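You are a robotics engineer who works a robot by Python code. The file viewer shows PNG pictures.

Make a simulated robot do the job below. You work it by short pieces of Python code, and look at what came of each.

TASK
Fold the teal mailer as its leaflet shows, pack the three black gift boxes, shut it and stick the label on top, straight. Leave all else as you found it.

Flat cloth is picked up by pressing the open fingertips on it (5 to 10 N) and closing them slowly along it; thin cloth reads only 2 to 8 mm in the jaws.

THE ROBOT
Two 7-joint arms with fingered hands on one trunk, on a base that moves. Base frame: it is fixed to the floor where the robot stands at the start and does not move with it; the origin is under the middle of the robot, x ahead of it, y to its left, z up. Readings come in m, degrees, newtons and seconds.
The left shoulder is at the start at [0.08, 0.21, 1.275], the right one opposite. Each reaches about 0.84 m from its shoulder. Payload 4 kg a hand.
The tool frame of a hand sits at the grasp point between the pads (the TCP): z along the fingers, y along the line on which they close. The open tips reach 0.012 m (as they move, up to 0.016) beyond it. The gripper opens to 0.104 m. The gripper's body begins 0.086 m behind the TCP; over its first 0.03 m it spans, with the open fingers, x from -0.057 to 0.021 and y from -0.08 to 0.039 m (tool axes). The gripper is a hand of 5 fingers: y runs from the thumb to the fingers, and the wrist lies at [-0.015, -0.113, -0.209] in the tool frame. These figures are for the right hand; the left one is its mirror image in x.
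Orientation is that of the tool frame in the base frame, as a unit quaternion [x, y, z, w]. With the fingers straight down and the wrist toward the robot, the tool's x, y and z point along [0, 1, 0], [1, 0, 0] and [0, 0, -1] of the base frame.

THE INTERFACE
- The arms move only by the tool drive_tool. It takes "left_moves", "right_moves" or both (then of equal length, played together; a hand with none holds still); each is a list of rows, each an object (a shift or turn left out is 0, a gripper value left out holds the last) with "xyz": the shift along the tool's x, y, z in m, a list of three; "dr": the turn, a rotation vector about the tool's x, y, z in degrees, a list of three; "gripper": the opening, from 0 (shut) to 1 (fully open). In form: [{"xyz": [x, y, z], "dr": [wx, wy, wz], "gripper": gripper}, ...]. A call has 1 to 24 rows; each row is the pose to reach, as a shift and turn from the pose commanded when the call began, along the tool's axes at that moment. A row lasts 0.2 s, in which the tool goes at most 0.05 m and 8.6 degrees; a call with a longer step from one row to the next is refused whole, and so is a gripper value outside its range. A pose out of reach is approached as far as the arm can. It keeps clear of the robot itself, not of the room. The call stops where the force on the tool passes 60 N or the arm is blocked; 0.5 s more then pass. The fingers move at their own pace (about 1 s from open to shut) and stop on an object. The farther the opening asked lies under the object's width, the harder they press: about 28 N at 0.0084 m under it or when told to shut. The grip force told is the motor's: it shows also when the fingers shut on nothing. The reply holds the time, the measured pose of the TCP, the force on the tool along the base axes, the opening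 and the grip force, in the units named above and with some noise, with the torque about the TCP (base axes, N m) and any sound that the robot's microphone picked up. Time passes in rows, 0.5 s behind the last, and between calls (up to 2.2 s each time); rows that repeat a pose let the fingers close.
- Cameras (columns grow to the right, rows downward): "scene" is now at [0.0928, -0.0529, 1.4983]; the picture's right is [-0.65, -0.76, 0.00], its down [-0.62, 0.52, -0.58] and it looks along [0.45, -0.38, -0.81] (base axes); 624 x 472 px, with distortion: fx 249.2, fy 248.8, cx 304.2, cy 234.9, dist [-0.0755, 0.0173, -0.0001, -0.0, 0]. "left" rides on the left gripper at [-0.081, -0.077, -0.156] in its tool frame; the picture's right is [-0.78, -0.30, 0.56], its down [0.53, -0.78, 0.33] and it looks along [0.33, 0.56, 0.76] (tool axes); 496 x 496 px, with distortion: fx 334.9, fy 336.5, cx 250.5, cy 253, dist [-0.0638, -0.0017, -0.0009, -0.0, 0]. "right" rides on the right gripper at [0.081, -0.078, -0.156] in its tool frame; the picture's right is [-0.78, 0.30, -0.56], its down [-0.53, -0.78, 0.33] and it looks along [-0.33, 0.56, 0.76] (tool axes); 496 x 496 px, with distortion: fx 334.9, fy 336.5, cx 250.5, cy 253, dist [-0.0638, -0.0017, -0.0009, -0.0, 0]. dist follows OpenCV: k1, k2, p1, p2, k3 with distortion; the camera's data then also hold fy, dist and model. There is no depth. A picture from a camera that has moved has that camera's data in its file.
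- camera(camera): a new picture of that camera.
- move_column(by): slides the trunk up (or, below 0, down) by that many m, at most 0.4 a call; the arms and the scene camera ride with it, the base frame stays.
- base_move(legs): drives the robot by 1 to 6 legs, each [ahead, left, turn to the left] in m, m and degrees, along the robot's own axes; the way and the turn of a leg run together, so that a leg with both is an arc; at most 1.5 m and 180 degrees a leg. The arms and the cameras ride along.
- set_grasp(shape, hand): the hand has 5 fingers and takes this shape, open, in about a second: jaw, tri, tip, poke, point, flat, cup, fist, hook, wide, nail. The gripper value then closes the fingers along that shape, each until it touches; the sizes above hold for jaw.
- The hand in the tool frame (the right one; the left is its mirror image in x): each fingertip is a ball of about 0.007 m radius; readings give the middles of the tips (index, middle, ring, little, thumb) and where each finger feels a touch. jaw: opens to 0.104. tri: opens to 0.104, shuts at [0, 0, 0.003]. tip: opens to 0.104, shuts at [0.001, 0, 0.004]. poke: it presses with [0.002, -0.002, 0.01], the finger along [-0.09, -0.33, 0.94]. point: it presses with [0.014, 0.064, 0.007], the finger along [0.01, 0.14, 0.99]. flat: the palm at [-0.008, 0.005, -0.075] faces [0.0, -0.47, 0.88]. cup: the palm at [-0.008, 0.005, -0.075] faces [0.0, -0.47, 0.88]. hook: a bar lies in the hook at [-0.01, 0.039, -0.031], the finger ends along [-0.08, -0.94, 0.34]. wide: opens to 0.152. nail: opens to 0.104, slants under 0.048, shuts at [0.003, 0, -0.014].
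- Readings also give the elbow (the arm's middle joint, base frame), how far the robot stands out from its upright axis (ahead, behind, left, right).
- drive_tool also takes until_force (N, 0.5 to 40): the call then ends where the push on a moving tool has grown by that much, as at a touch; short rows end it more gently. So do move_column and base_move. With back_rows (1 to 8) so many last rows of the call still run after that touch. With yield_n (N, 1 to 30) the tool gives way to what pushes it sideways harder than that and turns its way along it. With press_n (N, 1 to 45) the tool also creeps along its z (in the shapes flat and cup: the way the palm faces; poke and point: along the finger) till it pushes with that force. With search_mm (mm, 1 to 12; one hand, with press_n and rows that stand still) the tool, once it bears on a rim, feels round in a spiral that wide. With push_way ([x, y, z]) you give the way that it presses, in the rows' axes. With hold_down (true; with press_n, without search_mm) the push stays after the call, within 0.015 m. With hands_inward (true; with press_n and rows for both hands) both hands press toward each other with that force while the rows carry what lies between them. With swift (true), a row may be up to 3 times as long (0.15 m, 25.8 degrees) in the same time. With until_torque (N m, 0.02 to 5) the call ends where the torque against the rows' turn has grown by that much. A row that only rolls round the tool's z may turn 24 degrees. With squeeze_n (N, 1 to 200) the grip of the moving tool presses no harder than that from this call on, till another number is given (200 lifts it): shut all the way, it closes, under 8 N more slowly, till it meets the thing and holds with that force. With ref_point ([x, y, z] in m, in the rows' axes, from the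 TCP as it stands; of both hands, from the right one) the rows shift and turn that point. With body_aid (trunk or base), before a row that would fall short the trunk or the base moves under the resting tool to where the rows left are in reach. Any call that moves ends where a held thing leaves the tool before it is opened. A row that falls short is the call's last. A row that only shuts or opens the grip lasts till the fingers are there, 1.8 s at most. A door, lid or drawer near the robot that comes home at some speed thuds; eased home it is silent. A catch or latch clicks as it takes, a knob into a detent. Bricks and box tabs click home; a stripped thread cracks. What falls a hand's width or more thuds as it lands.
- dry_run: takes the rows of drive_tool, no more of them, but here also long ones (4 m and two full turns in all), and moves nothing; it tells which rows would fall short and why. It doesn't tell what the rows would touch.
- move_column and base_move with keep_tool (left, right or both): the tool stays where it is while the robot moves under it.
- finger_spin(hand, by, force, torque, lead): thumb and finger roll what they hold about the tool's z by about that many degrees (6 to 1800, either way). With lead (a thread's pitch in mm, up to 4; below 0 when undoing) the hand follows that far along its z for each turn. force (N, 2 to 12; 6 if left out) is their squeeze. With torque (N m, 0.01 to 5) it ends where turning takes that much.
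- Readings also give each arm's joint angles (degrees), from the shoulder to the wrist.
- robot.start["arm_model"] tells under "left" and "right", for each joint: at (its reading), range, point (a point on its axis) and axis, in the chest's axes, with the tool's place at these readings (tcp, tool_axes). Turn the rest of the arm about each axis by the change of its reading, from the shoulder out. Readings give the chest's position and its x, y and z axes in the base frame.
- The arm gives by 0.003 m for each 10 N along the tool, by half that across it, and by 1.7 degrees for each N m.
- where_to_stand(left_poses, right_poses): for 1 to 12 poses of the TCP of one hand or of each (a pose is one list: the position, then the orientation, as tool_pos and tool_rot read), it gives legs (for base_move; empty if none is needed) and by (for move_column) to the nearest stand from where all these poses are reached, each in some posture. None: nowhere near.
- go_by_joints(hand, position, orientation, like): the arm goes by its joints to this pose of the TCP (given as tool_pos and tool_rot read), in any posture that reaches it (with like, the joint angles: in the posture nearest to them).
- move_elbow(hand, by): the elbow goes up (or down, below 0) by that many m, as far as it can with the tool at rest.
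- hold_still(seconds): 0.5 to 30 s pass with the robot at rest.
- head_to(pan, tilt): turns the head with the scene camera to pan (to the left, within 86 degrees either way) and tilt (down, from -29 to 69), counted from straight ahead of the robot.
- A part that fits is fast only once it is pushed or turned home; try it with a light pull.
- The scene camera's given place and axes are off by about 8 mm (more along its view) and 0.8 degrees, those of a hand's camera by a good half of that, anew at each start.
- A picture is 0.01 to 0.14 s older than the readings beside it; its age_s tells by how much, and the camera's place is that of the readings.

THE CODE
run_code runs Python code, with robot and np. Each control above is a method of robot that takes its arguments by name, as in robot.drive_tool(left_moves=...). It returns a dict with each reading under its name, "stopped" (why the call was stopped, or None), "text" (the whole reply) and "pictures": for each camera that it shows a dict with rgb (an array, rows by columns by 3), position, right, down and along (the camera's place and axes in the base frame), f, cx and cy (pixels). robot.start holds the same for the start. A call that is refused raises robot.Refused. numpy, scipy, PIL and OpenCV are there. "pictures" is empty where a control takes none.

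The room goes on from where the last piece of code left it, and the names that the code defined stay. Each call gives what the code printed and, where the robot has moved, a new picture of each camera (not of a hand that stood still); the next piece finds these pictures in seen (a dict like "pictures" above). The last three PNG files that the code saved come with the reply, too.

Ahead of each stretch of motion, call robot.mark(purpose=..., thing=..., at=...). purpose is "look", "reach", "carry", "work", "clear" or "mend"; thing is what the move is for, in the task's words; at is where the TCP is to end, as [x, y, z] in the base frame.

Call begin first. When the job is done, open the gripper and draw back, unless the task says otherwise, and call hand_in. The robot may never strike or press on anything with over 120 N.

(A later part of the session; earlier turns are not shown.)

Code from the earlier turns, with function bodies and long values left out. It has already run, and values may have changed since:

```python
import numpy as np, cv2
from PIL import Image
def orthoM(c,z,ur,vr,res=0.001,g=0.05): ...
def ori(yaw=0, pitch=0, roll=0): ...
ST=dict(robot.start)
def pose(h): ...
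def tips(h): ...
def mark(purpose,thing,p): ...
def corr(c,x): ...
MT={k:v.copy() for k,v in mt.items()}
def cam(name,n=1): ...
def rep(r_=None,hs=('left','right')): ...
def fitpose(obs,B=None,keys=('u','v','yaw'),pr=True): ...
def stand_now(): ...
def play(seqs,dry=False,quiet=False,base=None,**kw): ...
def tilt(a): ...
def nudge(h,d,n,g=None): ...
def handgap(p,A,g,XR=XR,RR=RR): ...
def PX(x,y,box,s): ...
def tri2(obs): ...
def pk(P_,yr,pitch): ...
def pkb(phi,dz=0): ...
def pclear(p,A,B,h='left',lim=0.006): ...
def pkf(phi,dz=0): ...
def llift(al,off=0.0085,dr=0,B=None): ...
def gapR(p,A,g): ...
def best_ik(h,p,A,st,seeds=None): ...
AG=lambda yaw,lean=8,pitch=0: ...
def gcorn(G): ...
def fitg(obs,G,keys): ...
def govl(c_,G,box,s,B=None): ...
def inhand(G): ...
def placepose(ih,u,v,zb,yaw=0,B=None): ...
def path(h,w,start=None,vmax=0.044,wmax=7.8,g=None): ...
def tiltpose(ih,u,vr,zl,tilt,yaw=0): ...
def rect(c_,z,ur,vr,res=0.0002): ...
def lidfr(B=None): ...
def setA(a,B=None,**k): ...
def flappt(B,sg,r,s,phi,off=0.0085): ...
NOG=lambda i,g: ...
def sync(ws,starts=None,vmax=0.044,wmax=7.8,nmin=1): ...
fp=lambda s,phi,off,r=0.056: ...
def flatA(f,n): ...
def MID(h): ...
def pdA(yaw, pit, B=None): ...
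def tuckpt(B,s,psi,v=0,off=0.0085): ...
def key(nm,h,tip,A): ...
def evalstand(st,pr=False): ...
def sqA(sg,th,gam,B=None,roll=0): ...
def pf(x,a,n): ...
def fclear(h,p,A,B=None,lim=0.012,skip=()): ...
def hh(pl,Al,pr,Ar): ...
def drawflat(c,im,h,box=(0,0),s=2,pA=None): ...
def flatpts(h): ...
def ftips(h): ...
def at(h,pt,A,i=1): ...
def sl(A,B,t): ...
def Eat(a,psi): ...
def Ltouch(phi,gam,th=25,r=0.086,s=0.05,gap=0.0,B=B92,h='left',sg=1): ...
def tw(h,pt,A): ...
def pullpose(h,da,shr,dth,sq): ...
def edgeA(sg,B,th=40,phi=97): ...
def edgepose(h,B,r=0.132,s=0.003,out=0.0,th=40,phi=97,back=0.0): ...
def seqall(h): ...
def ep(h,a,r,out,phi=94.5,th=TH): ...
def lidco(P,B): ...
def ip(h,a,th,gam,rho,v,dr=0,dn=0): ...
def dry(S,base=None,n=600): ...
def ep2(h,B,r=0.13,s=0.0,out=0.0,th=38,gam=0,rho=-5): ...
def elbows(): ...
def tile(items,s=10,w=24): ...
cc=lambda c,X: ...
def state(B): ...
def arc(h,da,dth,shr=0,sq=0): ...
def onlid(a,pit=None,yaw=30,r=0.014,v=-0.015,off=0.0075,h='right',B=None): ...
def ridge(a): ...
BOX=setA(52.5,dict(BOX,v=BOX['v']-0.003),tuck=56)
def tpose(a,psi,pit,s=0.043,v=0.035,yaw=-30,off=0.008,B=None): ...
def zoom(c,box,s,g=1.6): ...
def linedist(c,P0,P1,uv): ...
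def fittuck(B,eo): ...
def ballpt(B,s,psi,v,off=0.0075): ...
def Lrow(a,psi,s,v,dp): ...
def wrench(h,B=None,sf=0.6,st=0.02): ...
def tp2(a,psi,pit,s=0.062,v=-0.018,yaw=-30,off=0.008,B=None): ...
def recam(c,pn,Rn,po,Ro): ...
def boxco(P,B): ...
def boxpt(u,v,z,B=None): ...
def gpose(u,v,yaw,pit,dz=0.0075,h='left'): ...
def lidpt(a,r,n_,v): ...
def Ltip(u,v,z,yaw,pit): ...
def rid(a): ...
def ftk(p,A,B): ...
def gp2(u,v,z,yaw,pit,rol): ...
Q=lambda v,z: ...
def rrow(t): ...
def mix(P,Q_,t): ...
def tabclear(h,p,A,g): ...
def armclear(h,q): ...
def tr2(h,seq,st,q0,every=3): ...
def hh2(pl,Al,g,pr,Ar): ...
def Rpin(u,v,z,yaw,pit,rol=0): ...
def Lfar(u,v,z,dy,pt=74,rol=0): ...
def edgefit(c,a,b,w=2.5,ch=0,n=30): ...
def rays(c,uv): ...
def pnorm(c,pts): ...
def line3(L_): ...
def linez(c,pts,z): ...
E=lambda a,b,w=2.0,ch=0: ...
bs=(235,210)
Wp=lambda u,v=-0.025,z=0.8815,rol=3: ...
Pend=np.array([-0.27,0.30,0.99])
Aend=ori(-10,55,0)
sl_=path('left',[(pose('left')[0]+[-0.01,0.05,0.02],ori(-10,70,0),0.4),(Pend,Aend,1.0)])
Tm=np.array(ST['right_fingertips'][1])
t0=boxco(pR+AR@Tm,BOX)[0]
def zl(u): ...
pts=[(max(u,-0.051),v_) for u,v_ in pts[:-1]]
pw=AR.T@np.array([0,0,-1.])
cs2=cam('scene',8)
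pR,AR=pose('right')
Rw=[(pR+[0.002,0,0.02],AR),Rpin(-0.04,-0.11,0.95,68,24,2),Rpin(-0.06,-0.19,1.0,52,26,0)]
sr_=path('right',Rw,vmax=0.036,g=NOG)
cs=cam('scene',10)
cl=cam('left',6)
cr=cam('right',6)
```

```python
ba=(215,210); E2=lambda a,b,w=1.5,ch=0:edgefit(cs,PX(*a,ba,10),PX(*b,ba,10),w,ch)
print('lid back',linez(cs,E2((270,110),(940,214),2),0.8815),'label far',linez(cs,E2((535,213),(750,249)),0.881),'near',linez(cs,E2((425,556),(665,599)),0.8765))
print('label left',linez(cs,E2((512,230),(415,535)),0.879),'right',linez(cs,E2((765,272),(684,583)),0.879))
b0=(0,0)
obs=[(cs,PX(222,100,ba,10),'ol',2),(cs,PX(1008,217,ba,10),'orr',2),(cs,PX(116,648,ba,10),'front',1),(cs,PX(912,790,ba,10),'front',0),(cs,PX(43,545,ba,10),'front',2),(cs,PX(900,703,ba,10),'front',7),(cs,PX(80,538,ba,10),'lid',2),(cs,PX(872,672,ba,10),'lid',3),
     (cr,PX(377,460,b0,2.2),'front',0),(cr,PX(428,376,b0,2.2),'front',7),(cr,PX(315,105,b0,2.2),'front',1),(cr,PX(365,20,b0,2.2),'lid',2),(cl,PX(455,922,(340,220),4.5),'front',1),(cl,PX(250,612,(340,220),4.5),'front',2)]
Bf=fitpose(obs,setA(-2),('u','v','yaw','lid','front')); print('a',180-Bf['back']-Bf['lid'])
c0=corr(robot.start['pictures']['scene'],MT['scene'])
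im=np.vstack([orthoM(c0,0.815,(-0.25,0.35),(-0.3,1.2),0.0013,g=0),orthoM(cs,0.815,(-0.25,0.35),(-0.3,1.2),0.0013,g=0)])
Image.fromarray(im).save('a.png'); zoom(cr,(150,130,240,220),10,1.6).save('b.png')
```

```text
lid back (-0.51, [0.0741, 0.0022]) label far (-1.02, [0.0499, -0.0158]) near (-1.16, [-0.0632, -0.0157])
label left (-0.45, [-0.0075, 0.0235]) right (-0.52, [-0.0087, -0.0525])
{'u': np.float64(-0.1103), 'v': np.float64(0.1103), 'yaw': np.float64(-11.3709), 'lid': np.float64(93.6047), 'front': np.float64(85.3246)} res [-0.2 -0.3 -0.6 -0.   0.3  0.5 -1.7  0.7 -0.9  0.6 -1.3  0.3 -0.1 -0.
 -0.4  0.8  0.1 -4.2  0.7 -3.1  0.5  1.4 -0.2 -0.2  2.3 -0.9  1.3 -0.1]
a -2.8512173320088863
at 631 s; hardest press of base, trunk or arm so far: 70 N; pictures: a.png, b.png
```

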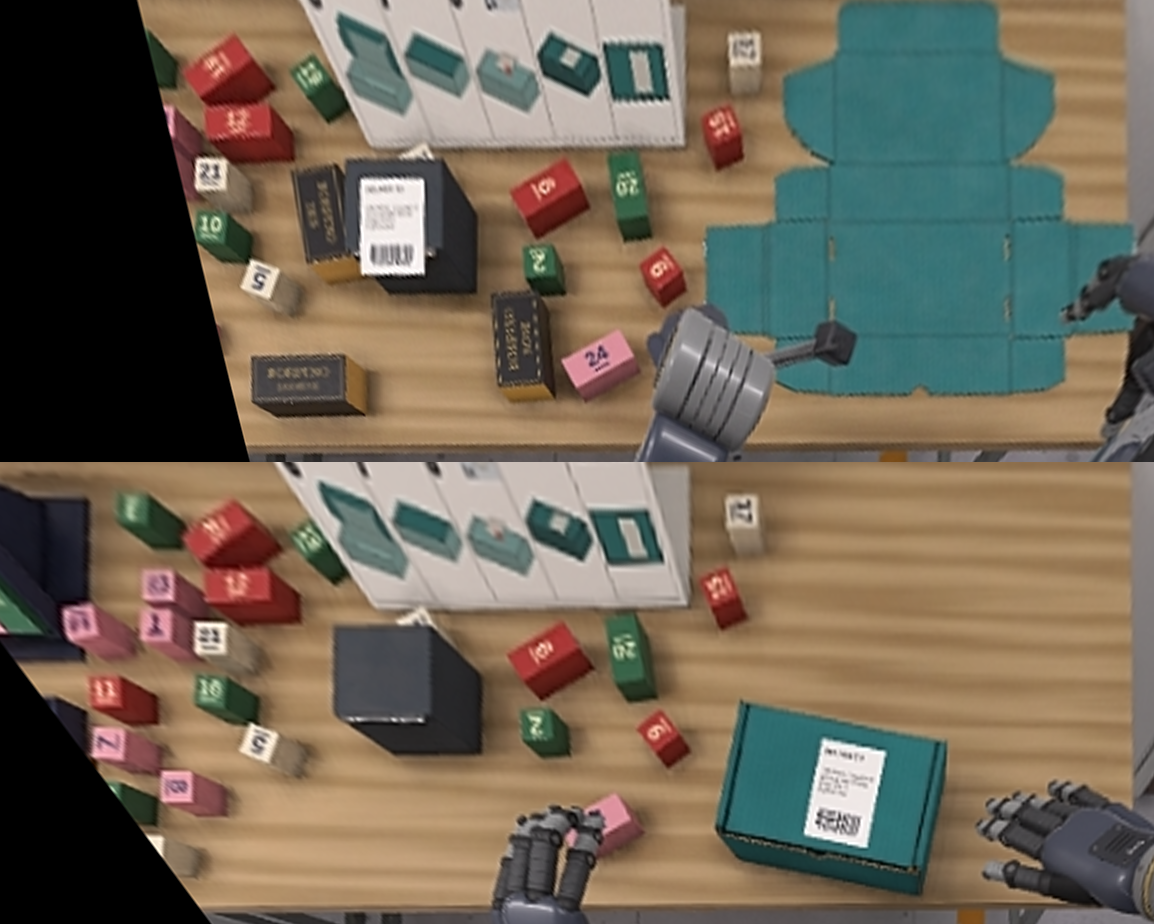

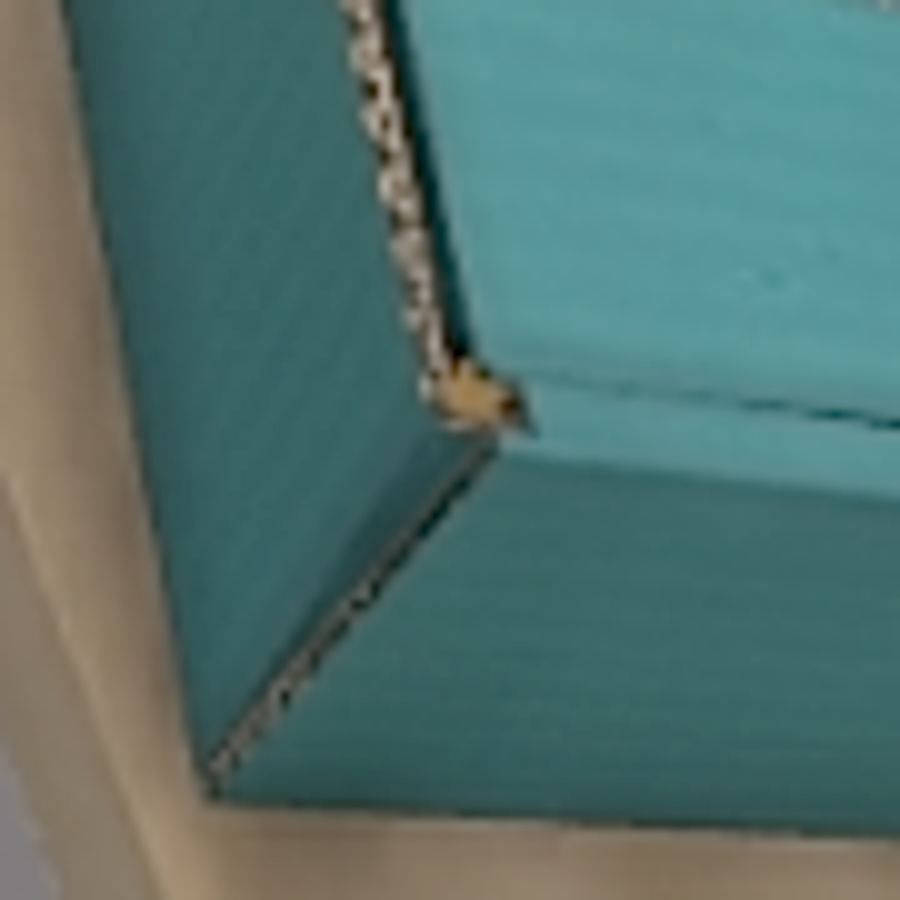

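Request:
hand_in()

```text
Handed in.
```

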